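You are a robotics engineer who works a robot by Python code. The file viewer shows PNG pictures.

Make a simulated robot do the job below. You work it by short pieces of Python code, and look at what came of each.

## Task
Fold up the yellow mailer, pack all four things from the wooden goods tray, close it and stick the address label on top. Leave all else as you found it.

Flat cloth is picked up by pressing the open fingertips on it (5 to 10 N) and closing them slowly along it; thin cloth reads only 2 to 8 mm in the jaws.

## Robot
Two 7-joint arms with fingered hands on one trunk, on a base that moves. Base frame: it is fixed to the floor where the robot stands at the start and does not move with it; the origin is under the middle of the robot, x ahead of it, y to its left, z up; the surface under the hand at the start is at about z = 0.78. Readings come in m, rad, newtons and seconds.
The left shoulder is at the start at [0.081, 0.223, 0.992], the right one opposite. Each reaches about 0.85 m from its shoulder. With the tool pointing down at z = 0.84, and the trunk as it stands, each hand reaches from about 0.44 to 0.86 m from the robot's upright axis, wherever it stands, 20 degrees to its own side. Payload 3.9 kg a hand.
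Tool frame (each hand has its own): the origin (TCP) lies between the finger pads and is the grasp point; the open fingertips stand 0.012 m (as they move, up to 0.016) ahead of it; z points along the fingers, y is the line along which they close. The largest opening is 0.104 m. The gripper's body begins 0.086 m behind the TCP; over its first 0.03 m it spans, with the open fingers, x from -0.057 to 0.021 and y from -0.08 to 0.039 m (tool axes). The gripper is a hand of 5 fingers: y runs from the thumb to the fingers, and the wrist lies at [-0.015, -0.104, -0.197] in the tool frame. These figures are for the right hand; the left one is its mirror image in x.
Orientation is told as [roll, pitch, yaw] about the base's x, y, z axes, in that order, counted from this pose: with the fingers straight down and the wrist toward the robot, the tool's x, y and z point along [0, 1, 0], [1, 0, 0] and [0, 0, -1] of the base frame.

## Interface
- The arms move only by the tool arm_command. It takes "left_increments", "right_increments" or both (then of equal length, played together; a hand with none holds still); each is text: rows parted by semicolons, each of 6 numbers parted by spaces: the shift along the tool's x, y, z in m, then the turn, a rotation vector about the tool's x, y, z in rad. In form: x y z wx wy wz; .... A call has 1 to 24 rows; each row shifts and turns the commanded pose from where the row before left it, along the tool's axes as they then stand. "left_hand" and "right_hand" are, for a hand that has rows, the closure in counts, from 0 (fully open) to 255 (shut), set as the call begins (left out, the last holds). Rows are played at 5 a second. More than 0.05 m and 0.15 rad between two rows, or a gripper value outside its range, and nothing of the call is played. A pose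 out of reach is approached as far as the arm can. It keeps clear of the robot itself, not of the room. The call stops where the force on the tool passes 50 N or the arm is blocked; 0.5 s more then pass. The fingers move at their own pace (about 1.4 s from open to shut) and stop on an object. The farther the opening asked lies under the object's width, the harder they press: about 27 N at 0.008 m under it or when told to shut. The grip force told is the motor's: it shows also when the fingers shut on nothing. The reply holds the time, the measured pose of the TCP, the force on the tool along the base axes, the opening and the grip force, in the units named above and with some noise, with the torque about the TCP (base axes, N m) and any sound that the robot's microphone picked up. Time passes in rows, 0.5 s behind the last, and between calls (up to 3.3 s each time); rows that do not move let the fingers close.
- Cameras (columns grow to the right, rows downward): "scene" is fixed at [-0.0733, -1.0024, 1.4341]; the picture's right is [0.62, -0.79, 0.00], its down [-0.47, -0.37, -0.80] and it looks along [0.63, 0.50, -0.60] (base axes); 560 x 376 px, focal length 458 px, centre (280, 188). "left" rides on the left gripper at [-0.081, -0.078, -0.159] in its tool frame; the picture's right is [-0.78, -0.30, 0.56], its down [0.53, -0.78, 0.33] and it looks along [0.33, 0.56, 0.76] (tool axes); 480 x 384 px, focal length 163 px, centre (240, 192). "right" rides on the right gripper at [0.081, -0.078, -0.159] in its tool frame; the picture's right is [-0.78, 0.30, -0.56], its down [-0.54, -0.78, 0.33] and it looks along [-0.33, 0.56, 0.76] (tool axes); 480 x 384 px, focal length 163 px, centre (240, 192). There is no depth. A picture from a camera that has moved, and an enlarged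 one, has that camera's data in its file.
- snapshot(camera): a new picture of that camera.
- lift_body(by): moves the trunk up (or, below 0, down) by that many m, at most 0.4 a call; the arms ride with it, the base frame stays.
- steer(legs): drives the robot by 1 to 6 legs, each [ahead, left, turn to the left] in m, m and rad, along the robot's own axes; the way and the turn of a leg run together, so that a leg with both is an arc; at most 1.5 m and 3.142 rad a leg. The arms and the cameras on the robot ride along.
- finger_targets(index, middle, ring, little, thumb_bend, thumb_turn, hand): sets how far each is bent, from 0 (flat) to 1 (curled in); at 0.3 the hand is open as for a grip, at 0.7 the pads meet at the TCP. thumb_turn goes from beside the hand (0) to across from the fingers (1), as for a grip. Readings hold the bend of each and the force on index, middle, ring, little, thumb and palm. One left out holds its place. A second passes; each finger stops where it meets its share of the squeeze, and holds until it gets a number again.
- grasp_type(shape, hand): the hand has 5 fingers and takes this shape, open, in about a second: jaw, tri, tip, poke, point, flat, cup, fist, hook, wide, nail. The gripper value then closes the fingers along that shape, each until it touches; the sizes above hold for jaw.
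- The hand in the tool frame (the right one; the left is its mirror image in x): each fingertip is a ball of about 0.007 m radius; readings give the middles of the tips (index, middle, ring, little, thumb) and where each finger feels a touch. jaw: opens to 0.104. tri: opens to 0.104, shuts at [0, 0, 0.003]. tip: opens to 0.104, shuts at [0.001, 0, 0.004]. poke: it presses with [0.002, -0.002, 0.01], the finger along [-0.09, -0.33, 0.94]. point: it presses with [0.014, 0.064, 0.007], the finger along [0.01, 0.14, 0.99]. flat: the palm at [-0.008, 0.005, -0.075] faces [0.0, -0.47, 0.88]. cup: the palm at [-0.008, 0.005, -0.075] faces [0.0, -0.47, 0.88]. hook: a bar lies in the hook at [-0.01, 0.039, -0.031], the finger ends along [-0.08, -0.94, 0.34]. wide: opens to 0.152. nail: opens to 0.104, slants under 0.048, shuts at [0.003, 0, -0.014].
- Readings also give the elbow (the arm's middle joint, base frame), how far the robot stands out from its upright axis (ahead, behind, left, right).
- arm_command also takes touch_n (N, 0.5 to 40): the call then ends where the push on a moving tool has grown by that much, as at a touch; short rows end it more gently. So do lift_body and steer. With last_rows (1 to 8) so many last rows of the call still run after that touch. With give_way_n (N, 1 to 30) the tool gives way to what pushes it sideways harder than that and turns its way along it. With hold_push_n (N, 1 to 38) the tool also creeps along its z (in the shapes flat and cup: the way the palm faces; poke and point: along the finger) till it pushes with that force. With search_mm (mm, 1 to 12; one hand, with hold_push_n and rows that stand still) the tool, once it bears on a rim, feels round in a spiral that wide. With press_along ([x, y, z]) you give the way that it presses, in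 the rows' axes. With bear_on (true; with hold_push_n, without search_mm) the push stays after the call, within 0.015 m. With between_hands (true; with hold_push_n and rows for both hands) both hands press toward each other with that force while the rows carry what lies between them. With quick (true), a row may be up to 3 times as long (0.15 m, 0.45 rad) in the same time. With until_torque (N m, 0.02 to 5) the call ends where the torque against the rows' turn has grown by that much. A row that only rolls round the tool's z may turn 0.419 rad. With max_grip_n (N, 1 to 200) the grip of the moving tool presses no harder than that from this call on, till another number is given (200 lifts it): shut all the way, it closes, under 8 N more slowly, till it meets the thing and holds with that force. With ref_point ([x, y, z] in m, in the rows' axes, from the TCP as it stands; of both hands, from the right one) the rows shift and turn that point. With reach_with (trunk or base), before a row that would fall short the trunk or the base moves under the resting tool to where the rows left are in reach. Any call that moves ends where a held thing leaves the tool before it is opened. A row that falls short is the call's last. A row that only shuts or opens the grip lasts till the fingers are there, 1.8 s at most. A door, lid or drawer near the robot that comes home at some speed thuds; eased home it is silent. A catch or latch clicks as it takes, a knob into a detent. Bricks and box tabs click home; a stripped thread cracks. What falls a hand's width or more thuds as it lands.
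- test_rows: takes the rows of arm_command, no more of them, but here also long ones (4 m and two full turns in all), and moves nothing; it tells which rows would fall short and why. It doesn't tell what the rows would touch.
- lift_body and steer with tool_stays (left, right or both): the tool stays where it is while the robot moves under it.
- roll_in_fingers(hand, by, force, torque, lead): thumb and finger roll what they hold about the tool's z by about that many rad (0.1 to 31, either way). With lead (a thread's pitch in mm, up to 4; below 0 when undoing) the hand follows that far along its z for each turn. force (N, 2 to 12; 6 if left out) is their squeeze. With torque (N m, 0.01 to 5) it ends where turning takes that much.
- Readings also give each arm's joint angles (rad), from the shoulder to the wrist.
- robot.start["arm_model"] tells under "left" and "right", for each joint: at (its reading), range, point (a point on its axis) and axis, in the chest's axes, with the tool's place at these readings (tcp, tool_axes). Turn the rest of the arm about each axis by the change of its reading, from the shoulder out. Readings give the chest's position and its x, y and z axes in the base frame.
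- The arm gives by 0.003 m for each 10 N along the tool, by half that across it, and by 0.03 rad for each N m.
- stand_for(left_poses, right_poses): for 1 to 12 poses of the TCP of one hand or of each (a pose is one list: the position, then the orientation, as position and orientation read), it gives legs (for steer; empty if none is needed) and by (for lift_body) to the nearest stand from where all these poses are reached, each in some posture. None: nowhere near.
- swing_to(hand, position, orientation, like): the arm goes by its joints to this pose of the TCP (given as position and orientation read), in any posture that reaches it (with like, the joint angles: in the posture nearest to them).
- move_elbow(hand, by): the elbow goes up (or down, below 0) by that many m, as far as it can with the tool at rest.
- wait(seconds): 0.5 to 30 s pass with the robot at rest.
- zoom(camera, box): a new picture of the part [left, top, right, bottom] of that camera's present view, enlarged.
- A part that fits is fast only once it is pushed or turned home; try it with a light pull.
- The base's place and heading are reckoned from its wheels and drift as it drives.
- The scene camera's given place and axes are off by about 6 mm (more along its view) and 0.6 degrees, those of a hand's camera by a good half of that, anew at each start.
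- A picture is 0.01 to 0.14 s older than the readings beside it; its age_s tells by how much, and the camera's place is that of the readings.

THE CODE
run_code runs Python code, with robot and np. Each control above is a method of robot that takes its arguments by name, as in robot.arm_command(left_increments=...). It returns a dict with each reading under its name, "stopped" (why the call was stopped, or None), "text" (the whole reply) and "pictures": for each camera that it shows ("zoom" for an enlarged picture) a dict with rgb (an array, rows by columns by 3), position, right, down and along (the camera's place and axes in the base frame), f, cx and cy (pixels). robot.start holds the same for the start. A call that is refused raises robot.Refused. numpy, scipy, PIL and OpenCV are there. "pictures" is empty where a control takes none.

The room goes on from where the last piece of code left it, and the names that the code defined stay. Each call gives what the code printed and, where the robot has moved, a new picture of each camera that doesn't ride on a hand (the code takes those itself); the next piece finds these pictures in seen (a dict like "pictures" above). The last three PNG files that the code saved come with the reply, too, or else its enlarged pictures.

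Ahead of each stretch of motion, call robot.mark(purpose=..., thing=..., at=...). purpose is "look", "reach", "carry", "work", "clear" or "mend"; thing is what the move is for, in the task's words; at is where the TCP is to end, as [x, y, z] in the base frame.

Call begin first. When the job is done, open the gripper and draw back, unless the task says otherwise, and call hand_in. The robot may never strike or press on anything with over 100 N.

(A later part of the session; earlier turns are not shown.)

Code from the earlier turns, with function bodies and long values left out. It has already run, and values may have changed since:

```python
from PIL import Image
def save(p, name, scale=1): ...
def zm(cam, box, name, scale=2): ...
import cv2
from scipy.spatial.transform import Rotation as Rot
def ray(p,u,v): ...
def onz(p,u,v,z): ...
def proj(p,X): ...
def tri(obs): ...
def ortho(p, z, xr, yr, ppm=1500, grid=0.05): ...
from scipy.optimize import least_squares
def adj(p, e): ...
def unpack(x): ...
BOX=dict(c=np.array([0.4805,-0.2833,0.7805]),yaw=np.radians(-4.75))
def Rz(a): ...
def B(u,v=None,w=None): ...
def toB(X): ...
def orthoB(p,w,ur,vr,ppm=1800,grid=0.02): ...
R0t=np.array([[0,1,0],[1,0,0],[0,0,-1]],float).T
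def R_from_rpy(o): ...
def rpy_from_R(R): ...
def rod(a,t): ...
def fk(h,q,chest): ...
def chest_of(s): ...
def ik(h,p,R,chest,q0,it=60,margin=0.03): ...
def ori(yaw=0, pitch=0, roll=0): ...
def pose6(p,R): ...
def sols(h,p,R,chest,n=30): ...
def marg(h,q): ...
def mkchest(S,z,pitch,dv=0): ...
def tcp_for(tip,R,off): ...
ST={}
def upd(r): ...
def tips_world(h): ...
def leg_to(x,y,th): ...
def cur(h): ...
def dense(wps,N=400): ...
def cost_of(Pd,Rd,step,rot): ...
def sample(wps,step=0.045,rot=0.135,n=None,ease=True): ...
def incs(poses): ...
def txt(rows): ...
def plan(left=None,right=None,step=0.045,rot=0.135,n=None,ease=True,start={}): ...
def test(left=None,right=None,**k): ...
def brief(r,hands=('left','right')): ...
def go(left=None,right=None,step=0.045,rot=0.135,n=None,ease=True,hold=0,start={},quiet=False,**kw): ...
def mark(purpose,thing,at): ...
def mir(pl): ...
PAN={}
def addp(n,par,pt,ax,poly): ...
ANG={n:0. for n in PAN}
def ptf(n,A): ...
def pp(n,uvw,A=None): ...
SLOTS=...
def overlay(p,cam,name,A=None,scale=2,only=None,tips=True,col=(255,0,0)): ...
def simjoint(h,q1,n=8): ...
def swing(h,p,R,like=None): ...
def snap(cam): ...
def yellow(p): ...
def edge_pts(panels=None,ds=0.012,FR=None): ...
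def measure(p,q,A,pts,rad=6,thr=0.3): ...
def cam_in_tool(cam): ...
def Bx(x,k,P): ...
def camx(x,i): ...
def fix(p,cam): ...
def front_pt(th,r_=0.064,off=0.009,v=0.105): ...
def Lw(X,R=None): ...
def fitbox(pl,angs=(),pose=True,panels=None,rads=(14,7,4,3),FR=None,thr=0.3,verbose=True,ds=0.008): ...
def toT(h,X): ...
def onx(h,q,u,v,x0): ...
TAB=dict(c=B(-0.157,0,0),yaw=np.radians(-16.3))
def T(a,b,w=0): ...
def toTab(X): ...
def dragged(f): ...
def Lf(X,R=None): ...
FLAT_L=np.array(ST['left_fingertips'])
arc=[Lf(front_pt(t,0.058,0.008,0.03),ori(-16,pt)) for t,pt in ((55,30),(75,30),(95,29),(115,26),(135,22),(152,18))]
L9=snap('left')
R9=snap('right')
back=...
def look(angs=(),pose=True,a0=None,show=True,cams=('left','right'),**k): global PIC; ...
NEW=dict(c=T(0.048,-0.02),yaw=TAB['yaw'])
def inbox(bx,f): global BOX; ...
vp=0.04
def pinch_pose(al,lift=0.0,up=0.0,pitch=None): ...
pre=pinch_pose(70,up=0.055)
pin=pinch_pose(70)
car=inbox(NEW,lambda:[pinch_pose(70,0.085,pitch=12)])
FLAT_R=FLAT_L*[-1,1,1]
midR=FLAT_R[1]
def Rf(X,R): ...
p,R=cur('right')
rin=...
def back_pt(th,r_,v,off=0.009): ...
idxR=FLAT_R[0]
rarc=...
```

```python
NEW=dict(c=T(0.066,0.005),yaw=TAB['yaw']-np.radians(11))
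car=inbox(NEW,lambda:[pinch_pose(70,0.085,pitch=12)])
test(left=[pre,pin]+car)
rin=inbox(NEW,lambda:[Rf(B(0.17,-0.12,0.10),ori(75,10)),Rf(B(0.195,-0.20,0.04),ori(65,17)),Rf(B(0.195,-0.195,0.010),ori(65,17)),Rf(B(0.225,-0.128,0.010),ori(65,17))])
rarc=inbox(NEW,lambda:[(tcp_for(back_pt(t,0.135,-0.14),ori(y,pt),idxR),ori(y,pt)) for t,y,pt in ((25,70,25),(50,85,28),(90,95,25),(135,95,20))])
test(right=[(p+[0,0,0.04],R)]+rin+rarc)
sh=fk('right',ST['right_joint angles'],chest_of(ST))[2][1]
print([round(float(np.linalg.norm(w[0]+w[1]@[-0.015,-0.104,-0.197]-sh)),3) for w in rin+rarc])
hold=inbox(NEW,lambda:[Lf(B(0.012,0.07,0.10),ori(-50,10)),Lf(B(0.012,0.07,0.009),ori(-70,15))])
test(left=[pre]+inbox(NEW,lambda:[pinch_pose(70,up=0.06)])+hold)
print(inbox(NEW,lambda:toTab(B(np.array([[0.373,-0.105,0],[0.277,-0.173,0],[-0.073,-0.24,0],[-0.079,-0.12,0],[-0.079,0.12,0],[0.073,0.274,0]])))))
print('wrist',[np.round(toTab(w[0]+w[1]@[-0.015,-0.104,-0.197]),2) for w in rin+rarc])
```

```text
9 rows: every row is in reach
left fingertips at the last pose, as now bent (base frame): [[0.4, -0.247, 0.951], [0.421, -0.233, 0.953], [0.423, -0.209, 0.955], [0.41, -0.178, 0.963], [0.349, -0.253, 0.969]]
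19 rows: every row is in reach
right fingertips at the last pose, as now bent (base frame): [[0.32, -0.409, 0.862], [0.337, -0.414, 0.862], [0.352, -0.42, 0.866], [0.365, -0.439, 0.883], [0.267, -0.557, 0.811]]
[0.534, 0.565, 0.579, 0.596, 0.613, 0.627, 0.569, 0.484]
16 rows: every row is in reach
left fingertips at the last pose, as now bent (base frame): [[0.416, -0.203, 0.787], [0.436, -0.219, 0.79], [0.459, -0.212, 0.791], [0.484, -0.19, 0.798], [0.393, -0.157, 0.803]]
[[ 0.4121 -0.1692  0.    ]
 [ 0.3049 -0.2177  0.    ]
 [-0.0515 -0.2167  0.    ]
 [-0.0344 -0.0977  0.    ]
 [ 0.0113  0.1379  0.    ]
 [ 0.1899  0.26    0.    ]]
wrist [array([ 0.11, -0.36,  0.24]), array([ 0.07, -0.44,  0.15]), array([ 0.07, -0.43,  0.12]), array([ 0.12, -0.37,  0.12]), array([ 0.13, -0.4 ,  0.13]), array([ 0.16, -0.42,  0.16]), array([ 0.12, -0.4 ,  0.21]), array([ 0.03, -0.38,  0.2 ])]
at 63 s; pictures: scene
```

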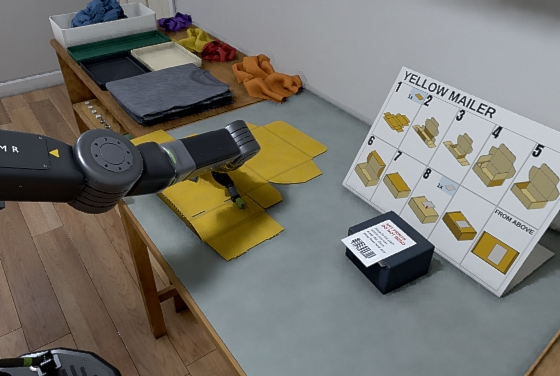

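```python
pre=pinch_pose(68.3,up=0.055); pin=pinch_pose(68.3)
mark('reach','front wall of the yellow mailer',pin[0])
p,R=cur('left')
go(left=[(B(-0.222,0.047,0.05),R),pre],step=0.04,quiet=True)
upd(robot.grasp_type(shape='jaw',hand='left'))
go(left=[pin],step=0.018,left_hand=140,quiet=True)
r=upd(robot.arm_command(left_increments=txt([np.zeros(6)]),left_hand=255,max_grip_n=12)); brief(r,('left',))
look(['front'],rads=(6,4,3))
```

```text
> left_mean force: [0.2, 0.18, 0.09]
  > left_touch: [[-0.0066, -0.0009, 0.0038], [0.0112, -0.0009, 0.0034], [0.028, -0.0005, 0.0], [0.0426, -0.0026, -0.0122], [-0.0002, -0.0033, 0.0026]]
  > right_mean force: [-1.07, -0.49, 21.68]
  > right_touch: [[0.0071, 0.0827, -0.0088], [-0.0074, 0.0872, -0.0052], -, -, [0.0005, -0.083, -0.0116]]
  > left joints allow a turn about the tool's z of: [1.745, -1.396]
L tcpB [-95.8  40.1  44.4] ypr [-0.4 21.7 -0.1] F_B [0.1 0.4 1.2] w 0.0 ff [4.0, 1.2, 3.1, 1.3, 9.4, 0.0] q [ 0.65  0.5  -1.36  1.96 -0.29 -1.46  1.46]
fit: c [ 0.4846 -0.2874  0.7807] yaw -11.9 moved(B) [-0.3  0.3  0. ] {'front': np.float64(61.5)} n [89, 65] med 0.48
at 71 s; pictures: scene, l.png, r.png
```

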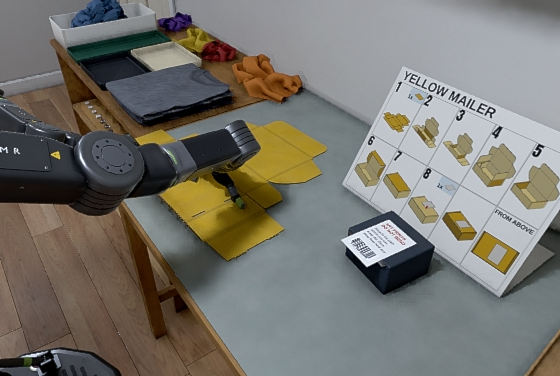

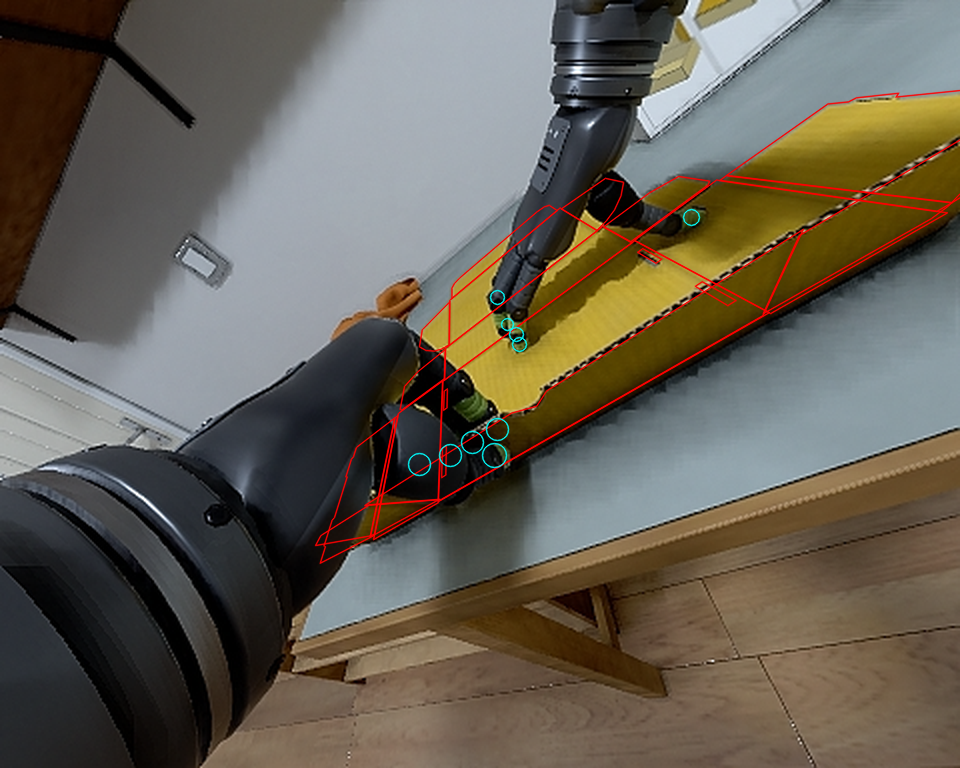

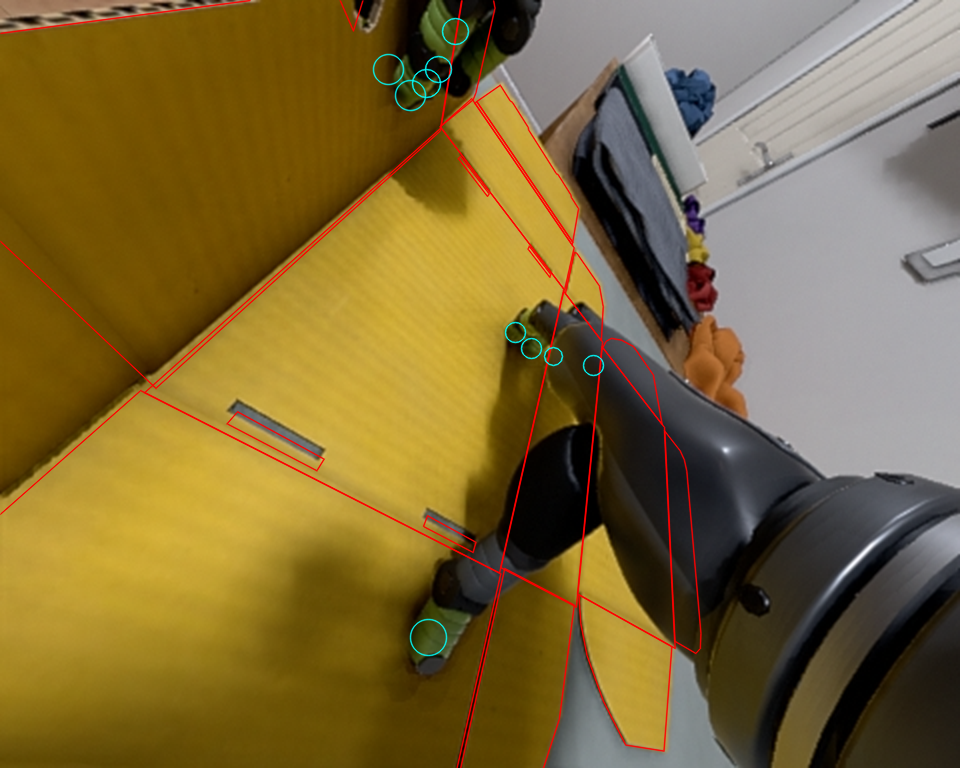

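```python
_ep=edge_pts
def edge_pts(panels=None,ds=0.012,FR=None):
    out=_ep(panels,ds,FR)
    if panels is None or 'base' in panels:
        for poly in SLOTS:
            c=poly.mean(0)
            for k in range(4):
                a_,b_=poly[k],poly[(k+1)%4]; Ln=np.linalg.norm(b_-a_); t=(b_-a_)/Ln; nn=np.cross(t,[0,0,1.])
                if nn@((a_+b_)/2-c)>0: nn=-nn
                m=max(1,int(Ln/0.006))
                for s_ in (np.arange(m)+0.5)/m: out.append(('base',a_+(b_-a_)*s_,t,nn))
    return out
fitbox(list(PIC.items()),angs=['front'],rads=(8,5,3))
p,R=cur('right')
mark('clear','base of the yellow mailer',B(0.03,-0.17,0.13))
go(right=[(p+[0,0,0.04],R),(B(0.02,-0.17,0.13),ori(68,8))],start={'right':(p+R[:,2]*0.005,R)},quiet=True)
upd(robot.grasp_type(shape='flat',hand='right'))
pl,Rl=cur('left'); rel=toB(pl); Rrel=Rz(-BOX['yaw'])@Rl
def carried(f,g,lift):
    c=BOX['c']+(NEW['c']-BOX['c'])*f; y=BOX['yaw']+(NEW['yaw']-BOX['yaw'])*g
    tilt=Rot.from_euler('y',np.arcsin(lift/0.452)).as_matrix(); piv=np.array([0.373,0,0])
    return (c+Rz(y)@(piv+tilt@(rel-piv)), Rz(y)@tilt@Rrel)
car=[carried(0.1,0.0,0.015),carried(0.55,0.4,0.045),carried(1,1,0.075)]
rpre=inbox(NEW,lambda:[Rf(B(0.20,-0.20,0.13),ori(65,17))])
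mark('carry','yellow mailer',car[-1][0])
go(left=car,right=rpre,step=0.016)
print(ST['right_fingertips'])
PIC={c:snap(c) for c in ('left','right')}
save(PIC['left'],'l.png',2); save(PIC['right'],'r.png',2)
```

```text
fit: c [ 0.4839 -0.2845  0.7807] yaw -12.4 moved(B) [-1.2  2.7  0. ] {'front': np.float64(62.4)} n [98, 86] med 0.34
  > left_touch: [[-0.0081, 0.0021, 0.0052], [0.01, -0.002, 0.0038], -, -, [-0.0004, -0.0029, 0.0028]]
  > left joints allow a turn about the tool's z of: [4.712, -1.047]
  > right joints allow a turn about the tool's z of: [0.349, -1.92]
L tcpB [-158.7   46.9  122.8] ypr [-14.7  12.1  -0.1] F_B [ 0.  -0.5 -0.5] w 0.0 ff [9.6, 1.2, 0.1, 0.1, 10.6, 0.0] q [ 0.74  0.67 -1.26  2.34  0.1  -1.53  1.22]
R tcpB [ -15.6 -324.3   78.2] ypr [50.4 17.1  0. ] F_B [-0.2  0.4  0.2] w 0.0 ff [0.0, 0.0, 0.0, 0.0, 0.1, 0.0] q [ 0.71  0.88 -0.74  1.29  1.85 -0.88 -1.07]
[[0.0124, 0.0957, -0.0252], [-0.011, 0.1073, -0.02], [-0.0326, 0.0972, -0.0244], [-0.055, 0.0757, -0.0361], [0.0408, 0.0569, -0.0468]]
at 77 s; pictures: scene, l.png, r.png
```

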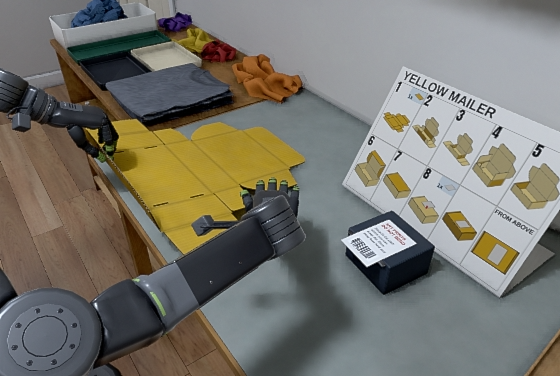

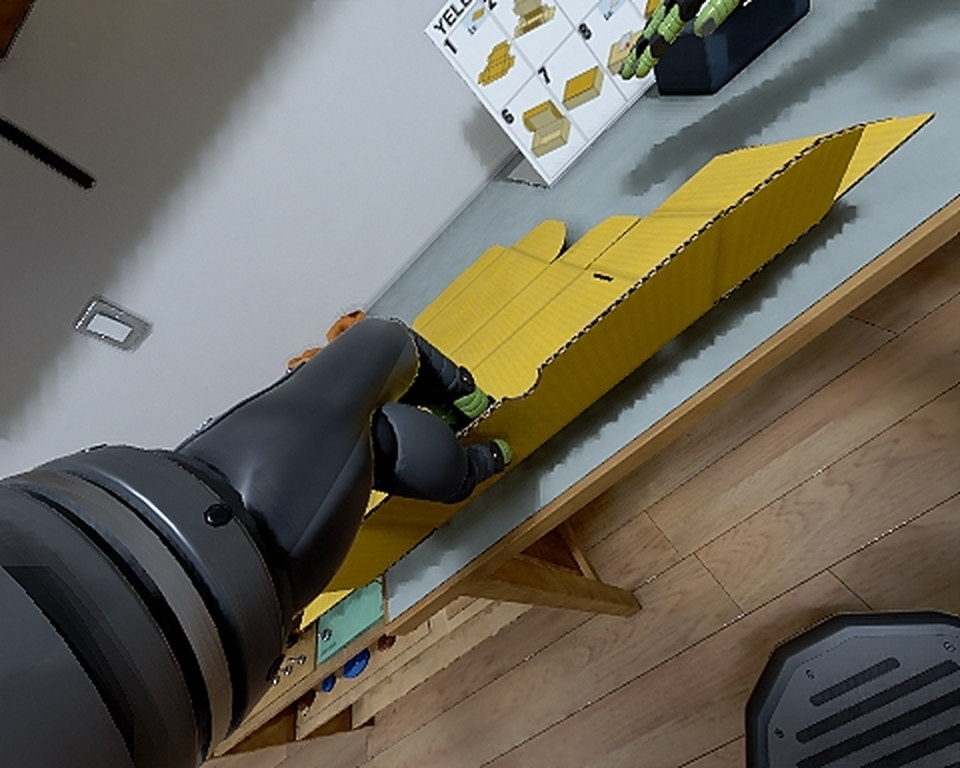

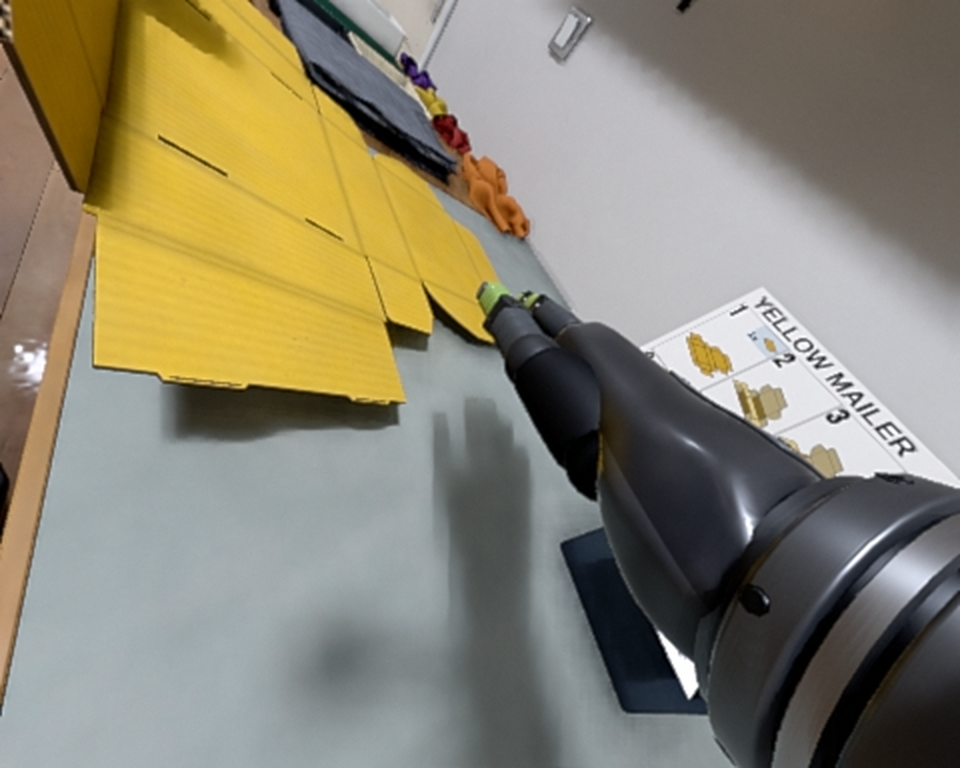

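```python
def ptf(n,A):
    par,pt,ax,poly=PAN[n]
    if par is None:
        return Rot.from_euler('xy',[A.get('br',0),A.get('bp',0)],degrees=True).as_matrix(),np.array([0,0,A.get('bz',0)*0.002])
    R,t=ptf(par,A); Ri=rod(ax,np.radians(A.get(n,0))); return R@Ri, t+R@(pt-Ri@pt)
ANG.update(bz=0.,bp=0.,br=0.)
def overlay(p,cam,name,A=None,scale=2,only=None,tips=True,col=(255,0,0)):
    q=fix(p,cam); A=A or ANG
    im=np.ascontiguousarray(np.array(Image.fromarray(np.asarray(p['rgb']).astype(np.uint8)).resize((p['rgb'].shape[1]*scale,p['rgb'].shape[0]*scale),Image.LANCZOS)))
    polys=[B(pp(n,PAN[n][3],A)) for n in PAN if only is None or n in only]+[B(pp('base',s,A)) for s in SLOTS]
    for X in polys:
        if (((X-q['position'])@q['along'])>0.01).all():
            cv2.polylines(im,[np.round((proj(q,X)*scale-0.5)*16).astype(np.int32)],True,col,1,cv2.LINE_AA,4)
    if tips:
        for h in ('left','right'):
            for X in tips_world(h):
                d=(X-q['position'])@q['along']
                if d>0.02:
                    c=proj(q,X)*scale
                    if np.abs(c).max()<5000: cv2.circle(im,(int(c[0]),int(c[1])),int(0.007/d*q['f']*scale),(0,255,255),1,cv2.LINE_AA)
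    Image.fromarray(im).save(name)
def fitpts(obs,angs=(),pose=True):
    # obs: (cam, picture, panel, (u,v) mm on the flat blank, (col,row) in the picture shown at 2x)
    c0=BOX['c'].copy(); y0=BOX['yaw']; A0=dict(ANG)
    def setx(x):
        if pose: BOX['c']=c0+np.array([x[0],x[1],0]); BOX['yaw']=y0+x[2]
        for n,d in zip(angs,x[3:]): ANG[n]=A0[n]+np.degrees(d)
    def res(x):
        setx(x); r=[proj(fix(p,cam),B(pp(n,np.array([*uv,2.2])/1000)))-np.array(px)/2 for cam,p,n,uv,px in obs]
        return np.r_[np.concatenate(r),x[:3]*3,x[3:]*0.5]
    s=least_squares(res,np.zeros(3+len(angs)),x_scale=0.01); setx(s.x)
    print('pts: c',BOX['c'],'yaw',round(np.degrees(BOX['yaw']),2),{n:round(float(ANG[n]),1) for n in angs},'res',np.round(s.fun[:2*len(obs)],1))
PIC['scene']=seen['scene']; Rr,Ll,Ss=PIC['right'],PIC['left'],PIC['scene']
BOX['c']=NEW['c'].copy()
fitpts([('right',Rr,'iR',(-72.7,-271.3),(94,366)),('right',Rr,'iR',(72.7,-271.3),(405,402)),('right',Rr,'base',(-42,-114),(193,156)),('right',Rr,'base',(42,-114),(324,229)),('right',Rr,'ebR',(134,-192),(431,333)),
 ('left',Ll,'iR',(-72.7,-271.3),(934,113)),('left',Ll,'iR',(72.7,-271.3),(716,155)),('left',Ll,'base',(42,-114),(603,276)),('left',Ll,'dR',(277,-172.5),(546,220)),('left',Ll,'efR',(-134,-192),(866,124)),
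 ('scene',Ss,'tuck',(306,-105),(574,332)),('scene',Ss,'dL',(277,172.5),(432,244))],angs=['bz','bp','br','front'])
fitbox([('left',Ll),('right',Rr)],angs=['bz','bp','br','front','back','lid','oR'],rads=(6,4,3))
for c in PIC: overlay(PIC[c],c,c[0]+'.png')
print(toTab(BOX['c']))
for n,uv in (('dR',(200,-160)),('dR',(277,-172)),('lid',(155,-110)),('ebR',(134,-192)),('iR',(72,-271)),('iR',(-72,-271)),('tuck',(373,-86)),('tuck',(373,86)),('iL',(72,271))): print(n,uv,pp(n,np.array([*uv,0])/1000))
```

```text
pts: c [ 0.4107 -0.2611  0.7807] yaw -13.6 {'bz': 30.0, 'bp': 9.7, 'br': 2.4, 'front': 65.4} res [-0.4  1.7  1.5 -1.5 -1.5 -0.3  0.2 -1.3  0.7 -1.1 -0.2  0.6 -1.  -0.5 -1.3 -0.1 -0.3  1.6  0.  -0.3  0.7  2.4  2.5  0.5]
fit: c [ 0.4117 -0.2637  0.7807] yaw -13.97 moved(B) [ 1.6 -2.3  0. ] {'bz': np.float64(28.8), 'bp': np.float64(10.4), 'br': np.float64(2.9), 'front': np.float64(66.1), 'back': np.float64(1.3), 'lid': np.float64(1.9), 'oR': np.float64(1.2)} n [157, 108] med 0.31
[0.0787 0.0209 0.    ]
dR (200, -160) [ 0.196  -0.16    0.0178]
dR (277, -172) [ 0.2723 -0.1722  0.0076]
lid (155, -110) [ 0.1518 -0.11    0.0259]
ebR (134, -192) [ 0.1303 -0.1918  0.0251]
iR (72, -271) [ 0.0689 -0.2708  0.0343]
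iR (-72, -271) [-0.0727 -0.2708  0.0603]
tuck (373, -86) [ 0.3683 -0.0866 -0.0002]
tuck (373, 86) [0.3699 0.0852 0.0083]
iL (72, 271) [0.0733 0.2707 0.0579]
at 77 s; pictures: l.png, r.png, s.png
```

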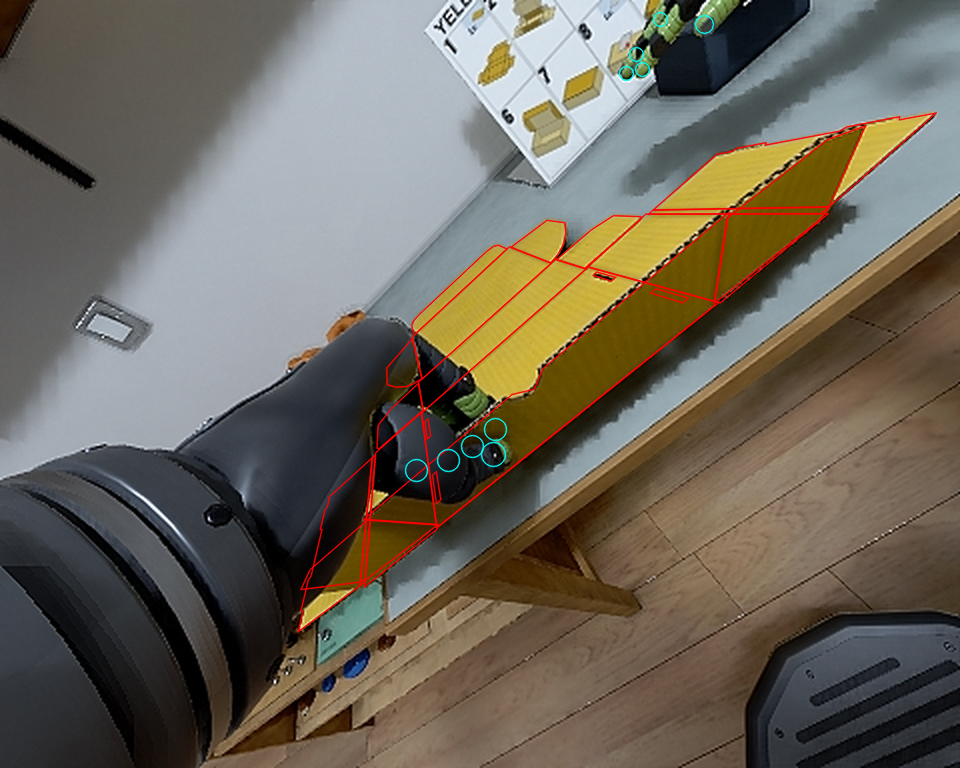

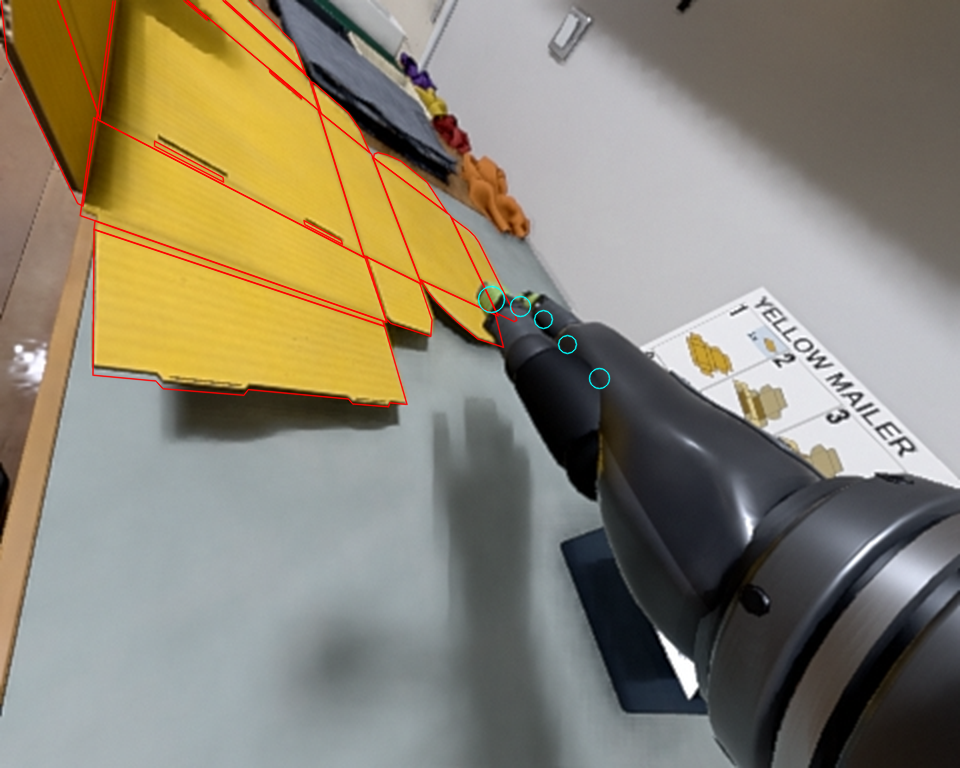

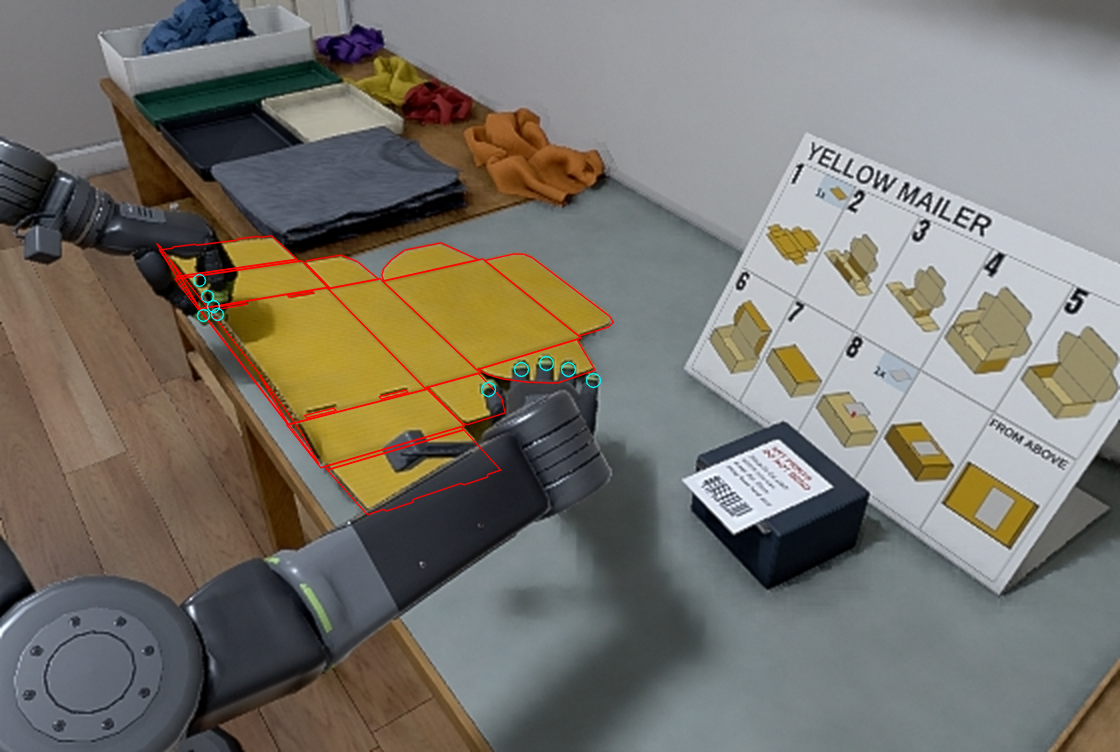

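```python
pl,Rl=cur('left')
d=Rz(TAB['yaw'])@np.array([-0.022,0.010,0.024])
Rl2=Rz(BOX['yaw']-np.radians(4))@Rot.from_euler('y',-np.radians(9)).as_matrix()@R0t
mark('carry','yellow mailer',pl+d)
go(left=[(pl+d,Rl2)],step=0.012,rot=0.07)
x0,y0,t0=ST['robot x, y, heading']
r=upd(robot.steer(legs=[[0.0,0.0,float(np.radians(10))]],tool_stays='left')); brief(r); print(ST['robot x, y, heading'])
BOX['c']=BOX['c']+Rz(TAB['yaw'])@np.array([-0.018,0.008,0]); BOX['yaw']-=np.radians(1.3); ANG.update(bz=38,bp=13.4)
look(['bz','bp','br','front','back','lid','oR'],rads=(10,6,4,3))
overlay(snap('scene'),'scene','s.png')
print(toTab(BOX['c']))
for n,uv in (('dR',(200,-160)),('dR',(240,-172)),('dR',(277,-172)),('lid',(155,-110)),('ebR',(134,-192)),('iR',(72,-271)),('iR',(-72,-271)),('tuck',(373,-86)),('tuck',(373,86)),('iL',(72,271))): print(n,uv,pp(n,np.array([*uv,0])/1000))
```

```text
> left_touch: [[-0.0084, 0.0004, 0.0036], [0.0102, -0.0006, 0.0043], [0.0275, -0.0023, -0.0008], [0.0426, -0.0027, -0.0121], [0.0005, -0.0025, 0.003]]
  > left joints allow a turn about the tool's z of: [4.887, -0.175]
L tcpB [-105.9   49.8  146.4] ypr [-3.9  9.1  0.2] F_B [ 0.8  0.2 -1.5] w 0.0 ff [6.9, 1.4, 1.9, 1.2, 11.6, 0.0] q [ 0.75  0.59 -1.21  2.42  0.14 -1.83  1.29]
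R tcpB [  68.4 -327.2   78.2] ypr [52.  17.2  0. ] F_B [ 0.3  0.6 -0.6] w 0.0 ff [0.0, 0.1, 0.0, 0.0, 0.0, 0.1] q [ 0.71  0.88 -0.74  1.29  1.85 -0.88 -1.07]
  > left_touch: [[-0.008, 0.0001, 0.0038], [0.0103, -0.0009, 0.0036], [0.0267, -0.0028, 0.0004], [0.0423, -0.0044, -0.0126], [-0.0007, -0.0033, 0.0032]]
L tcpB [-106.5   50.7  145.4] ypr [-3.7  8.8  0.3] F_B [-1.1 -0.8 -1.6] w 0.0 ff [6.9, 0.6, 2.8, 1.0, 11.5, 0.0] q [ 0.81  0.45 -1.25  2.31  0.18 -1.74  1.19]
R tcpB [ 113.5 -229.4   79.4] ypr [62.  17.1  0. ] F_B [-0.3 -0.6  0.9] w 0.0 ff [0.0, 0.0, 0.0, 0.0, 0.0, 0.0] q [ 0.71  0.88 -0.75  1.29  1.85 -0.88 -1.07]
[-0.0421, -0.1701, -0.109]
fit: c [ 0.3889 -0.2464  0.7807] yaw -13.55 moved(B) [-8.6  2.4  0. ] {'bz': np.float64(39.0), 'bp': np.float64(13.4), 'br': np.float64(0.3), 'front': np.float64(66.3), 'back': np.float64(0.6), 'lid': np.float64(1.2), 'oR': np.float64(0.7)} n [147, 77] med 0.34
[0.052  0.0312 0.    ]
dR (200, -160) [ 0.1949 -0.16    0.0331]
dR (240, -172) [ 0.2341 -0.172   0.0251]
dR (277, -172) [ 0.2704 -0.172   0.0177]
lid (155, -110) [ 0.1509 -0.11    0.0424]
ebR (134, -192) [ 0.1303 -0.192   0.0465]
iR (72, -271) [ 0.0702 -0.271   0.0618]
iR (-72, -271) [-0.0699 -0.271   0.0951]
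tuck (373, -86) [ 0.3645 -0.086  -0.0011]
tuck (373, 86) [ 0.3647  0.086  -0.0002]
iL (72, 271) [0.0704 0.271  0.0627]
at 81 s; pictures: scene, l.png, r.png, s.png
```

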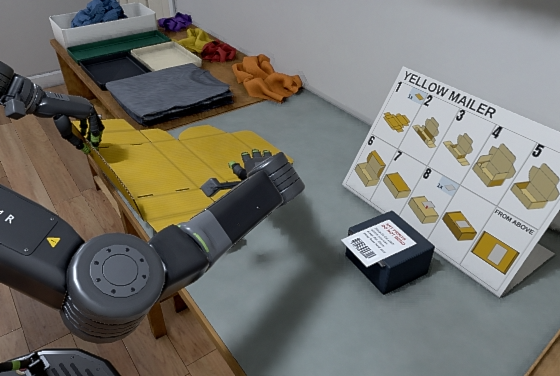

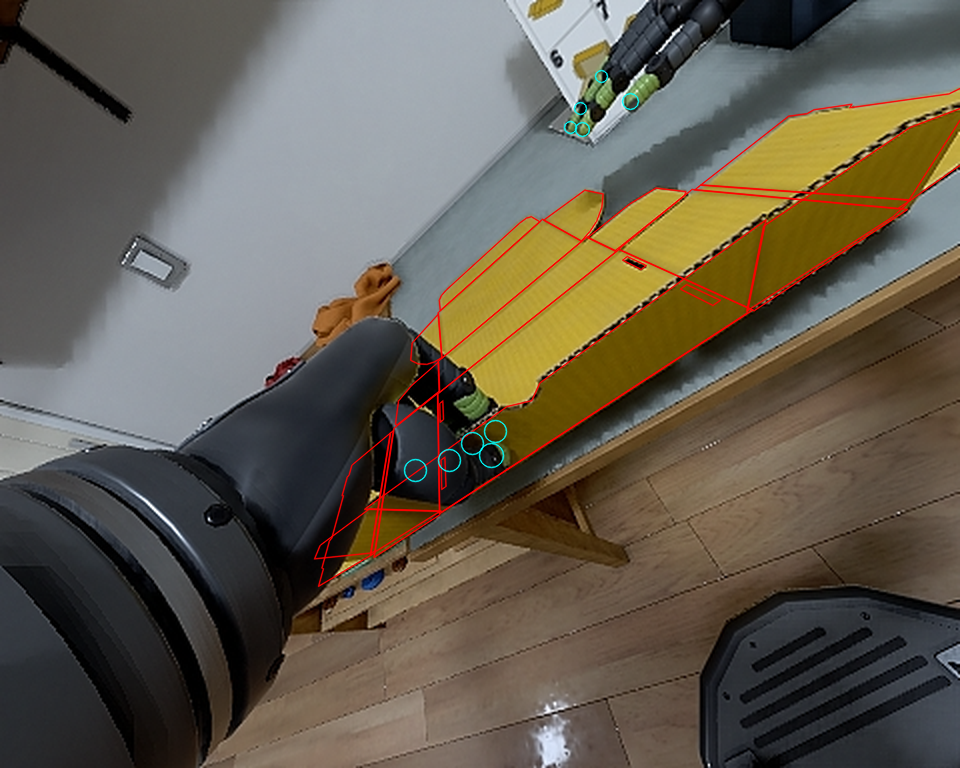

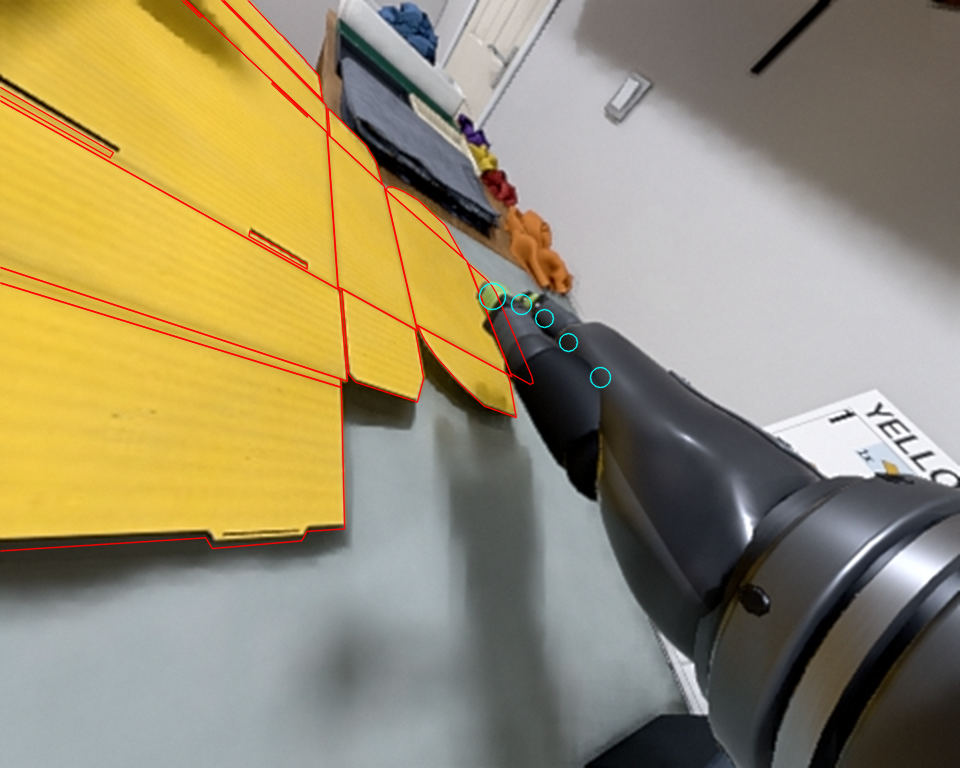

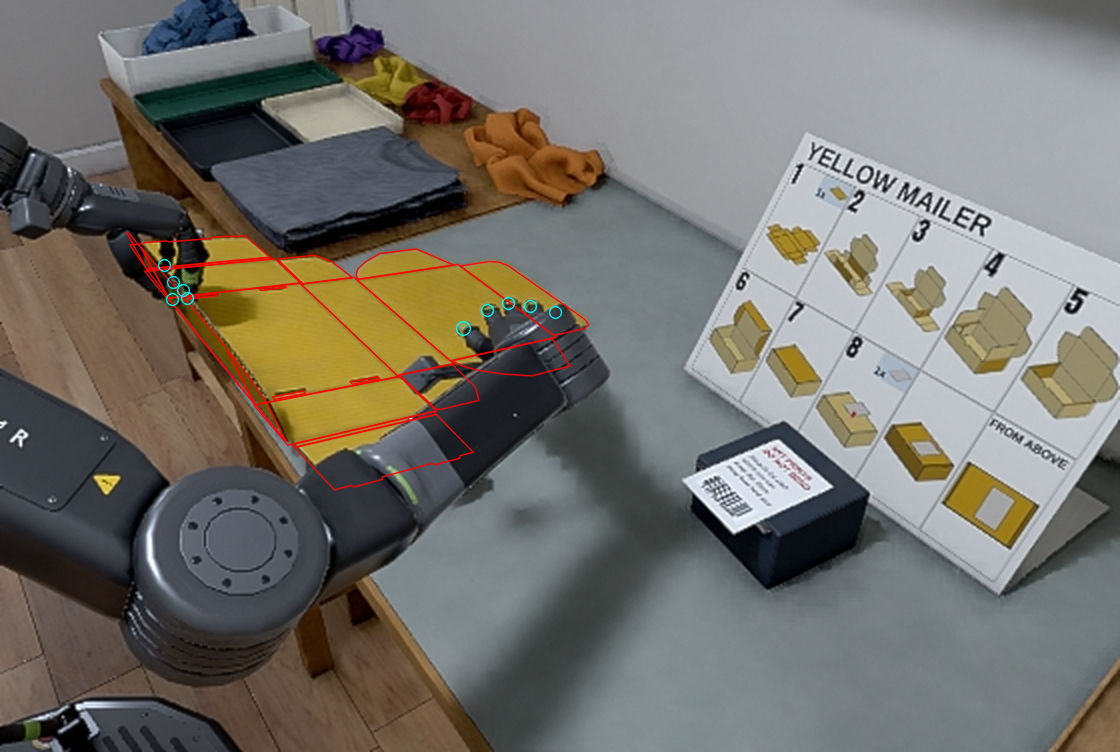

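```python
FLAT_R=np.array(ST['right_fingertips']); midR=FLAT_R[1]; idxR=FLAT_R[0]
Ri=ori(70,17)
rin=[Rf(B(0.205,-0.195,0.085),Ri),Rf(B(0.200,-0.212,0.035),Ri),Rf(B(0.202,-0.195,0.011),Ri),Rf(B(0.220,-0.135,0.010),Ri)]
for w in rin: print('cam',np.round(toB(w[0]+w[1]@[0.081,-0.08,-0.165]),3),'thumb',np.round(toB(w[0]+w[1]@FLAT_R[4]),3),'idx',np.round(toB(w[0]+w[1]@FLAT_R[0]),3))
rarc=[(tcp_for(back_pt(t,0.135,-0.14),ori(y,pt),idxR),ori(y,pt)) for t,y,pt in ((25,72,24),(50,82,28),(90,92,25),(135,92,20))]
test(right=rin+rarc)
mark('reach','lid of the yellow mailer',rin[-1][0])
go(right=rin[:3],step=0.03,quiet=True)
go(right=rin[3:],step=0.014)
print(toB(tips_world('right')))
look(['bz','bp','br','back','lid','dR'],rads=(8,4,3))
```

```text
cam [ 0.043 -0.372  0.169] thumb [ 0.137 -0.23   0.096] idx [ 0.179 -0.199  0.087]
cam [ 0.038 -0.389  0.119] thumb [ 0.132 -0.247  0.046] idx [ 0.174 -0.216  0.037]
cam [ 0.04  -0.372  0.095] thumb [ 0.134 -0.23   0.022] idx [ 0.176 -0.199  0.013]
cam [ 0.058 -0.312  0.094] thumb [ 0.152 -0.17   0.021] idx [ 0.194 -0.139  0.012]
13 rows: right hand would fall short: row 6, 7 (row 6: the arm is stretched; short by 0.022 m and 0.035 rad; another posture of the arm reaches the last pose; with reach_with the robot looks for a place from which the rows are in reach)
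right fingertips at the last pose, as now bent (base frame): [[0.347, -0.38, 0.882], [0.372, -0.373, 0.882], [0.392, -0.388, 0.883], [0.408, -0.416, 0.887], [0.311, -0.418, 0.891]]
  > left_touch: [[-0.0078, -0.0001, 0.0042], [0.0107, -0.0018, 0.0034], [0.0272, -0.0025, 0.0002], -, [0.0006, -0.0046, 0.0028]]
  > right joints allow a turn about the tool's z of: [0.698, 0.0]
L tcpB [-79.9  40.3 145.3] ypr [-4.2  8.9  0.2] F_B [ 0.4  0.4 -0.4] w 0.0 ff [7.7, 0.6, 2.8, 0.1, 11.1, 0.0] q [ 0.81  0.45 -1.26  2.31  0.18 -1.74  1.2 ]
R tcpB [ 177.  -222.   -41.4] ypr [69.9 17.   0.2] F_B [ 0.1 -0.2 -0.1] w 0.0 ff [0.0, 0.1, 0.0, 0.1, 0.0, 0.0] q [ 0.93  0.39 -0.67  0.27  1.88 -1.14 -1.81]
[[ 0.1944 -0.1387  0.0107]
 [ 0.22   -0.1355  0.0078]
 [ 0.2372 -0.1526  0.0103]
 [ 0.25   -0.1828  0.0151]
 [ 0.1528 -0.1698  0.0201]]
fit: c [ 0.3881 -0.2466  0.7807] yaw -12.09 moved(B) [-0.8 -0.3  0. ] {'bz': np.float64(38.6), 'bp': np.float64(14.0), 'br': np.float64(0.5), 'back': np.float64(1.7), 'lid': np.float64(1.2), 'dR': np.float64(-1.3)} n [142, 77] med 0.27
at 84 s; pictures: scene, l.png, r.png
```

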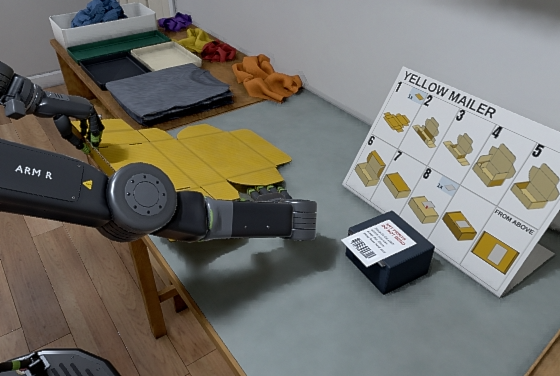

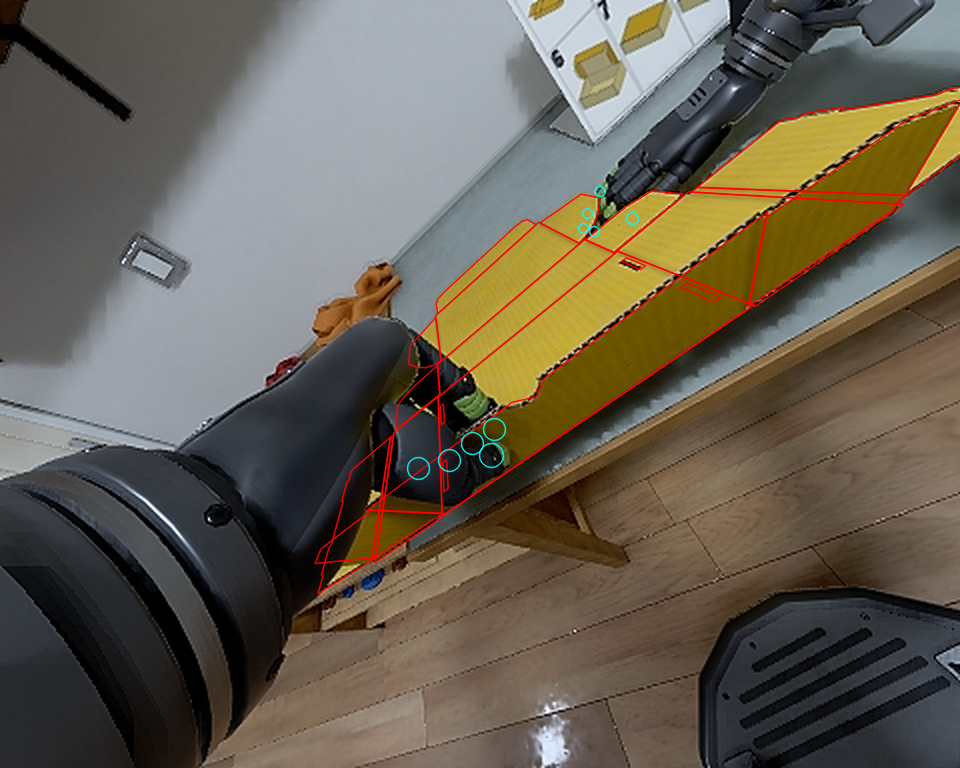

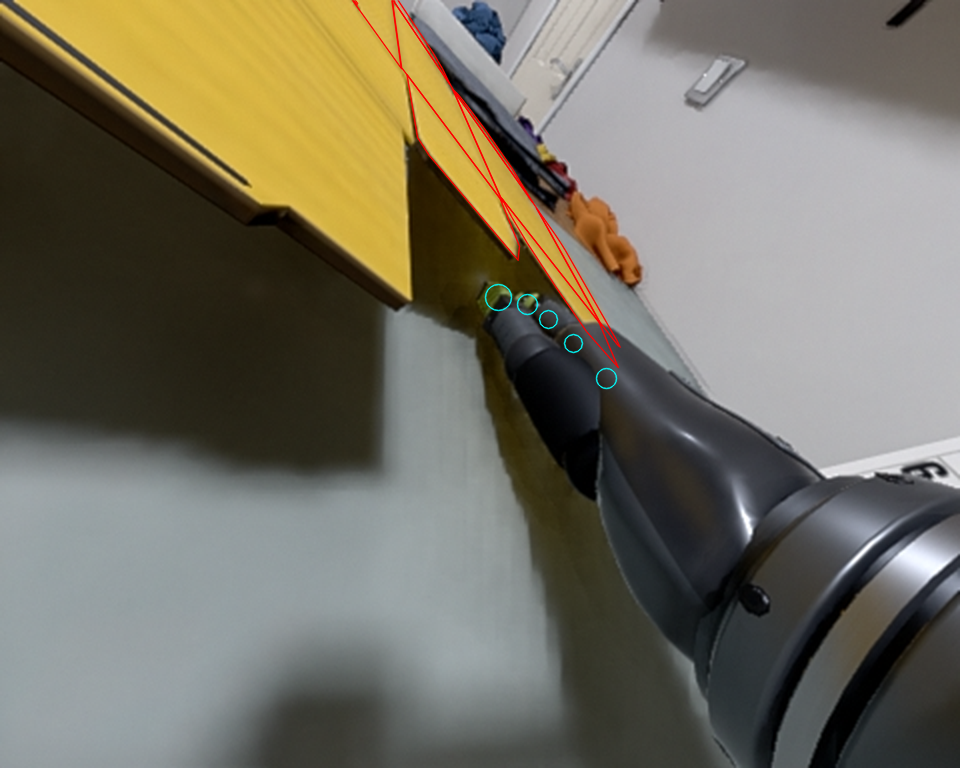

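```python
pl,Rl=cur('left'); print('pinch on the wall', (toB(pl)-ptf('front',ANG)[1])@ptf('front',ANG)[0])
relw=(toB(pl)-ptf('front',ANG)[1])@ptf('front',ANG)[0]
NEW=dict(c=T(0.043,0.036),yaw=np.radians(-14.0))
A=dict(ANG,bp=-8.5,br=0,bz=0.043*np.sin(np.radians(8.5))/0.002+0.5,front=66)
lend=inbox(NEW,lambda:(B(pp('front',relw,A)),ori(-1,27)))
Rr_=ori(66,24,-8)
rend=inbox(NEW,lambda:[Rf(B(0.216,-0.128,0.022),ori(66,24,-8))])
test(left=[lend],right=rend)
mark('carry','yellow mailer',lend[0])
go(left=[lend],right=rend,step=0.016)
BOX.update(NEW); ANG.update(A)
look(['bz','bp','br','back','lid','dR','front'],rads=(12,8,4,3))
print(toTab(BOX['c']),toB(tips_world('right')))
```

```text
pinch on the wall [-0.1261  0.0431  0.0074]
4 rows: every row is in reach
left fingertips at the last pose, as now bent (base frame): [[0.3, -0.182, 0.82], [0.304, -0.165, 0.82], [0.304, -0.148, 0.822], [0.302, -0.132, 0.834], [0.289, -0.172, 0.815]]
right fingertips at the last pose, as now bent (base frame): [[0.535, -0.41, 0.799], [0.56, -0.416, 0.802], [0.571, -0.437, 0.806], [0.573, -0.469, 0.811], [0.485, -0.428, 0.8]]
  > left_touch: [[-0.0073, -0.0014, 0.0046], [0.0094, -0.0023, 0.0037], [0.0271, -0.0042, -0.0007], -, [-0.0001, -0.0051, 0.0027]]
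  > left joints allow a turn about the tool's z of: [2.094, -1.396]
  > right joints allow a turn about the tool's z of: [0.524, -0.349]
L tcpB [-104.8   52.    40.5] ypr [-3.1 26.8  0.2] F_B [-0.6 -0.1  1.1] w 0.0 ff [7.3, 0.7, 3.6, 0.0, 11.4, 0.0] q [ 0.53  0.56 -1.57  2.16 -0.6  -1.46  1.49]
R tcpB [ 162.2 -209.1  -42.3] ypr [64.2 24.  -8.1] F_B [ 0.1 -0.1 -0.6] w 0.0 ff [0.0, 0.1, 0.2, 0.1, 0.4, 0.1] q [ 0.66  0.53 -0.62  0.76  1.99 -0.88 -1.77]
fit: c [ 0.3838 -0.2244  0.7807] yaw -10.41 moved(B) [-1.5 15.   0. ] {'bz': np.float64(4.2), 'bp': np.float64(-6.1), 'br': np.float64(-1.3), 'back': np.float64(-1.4), 'lid': np.float64(-0.3), 'dR': np.float64(-0.9), 'front': np.float64(55.0)} n [118, 85] med 0.32
[0.0409 0.0509 0.    ] [[ 0.1812 -0.1566  0.0172]
 [ 0.207  -0.157   0.016 ]
 [ 0.2216 -0.1764  0.0217]
 [ 0.2297 -0.2075  0.0286]
 [ 0.135  -0.1841  0.0171]]
at 87 s; pictures: scene, l.png, r.png
```

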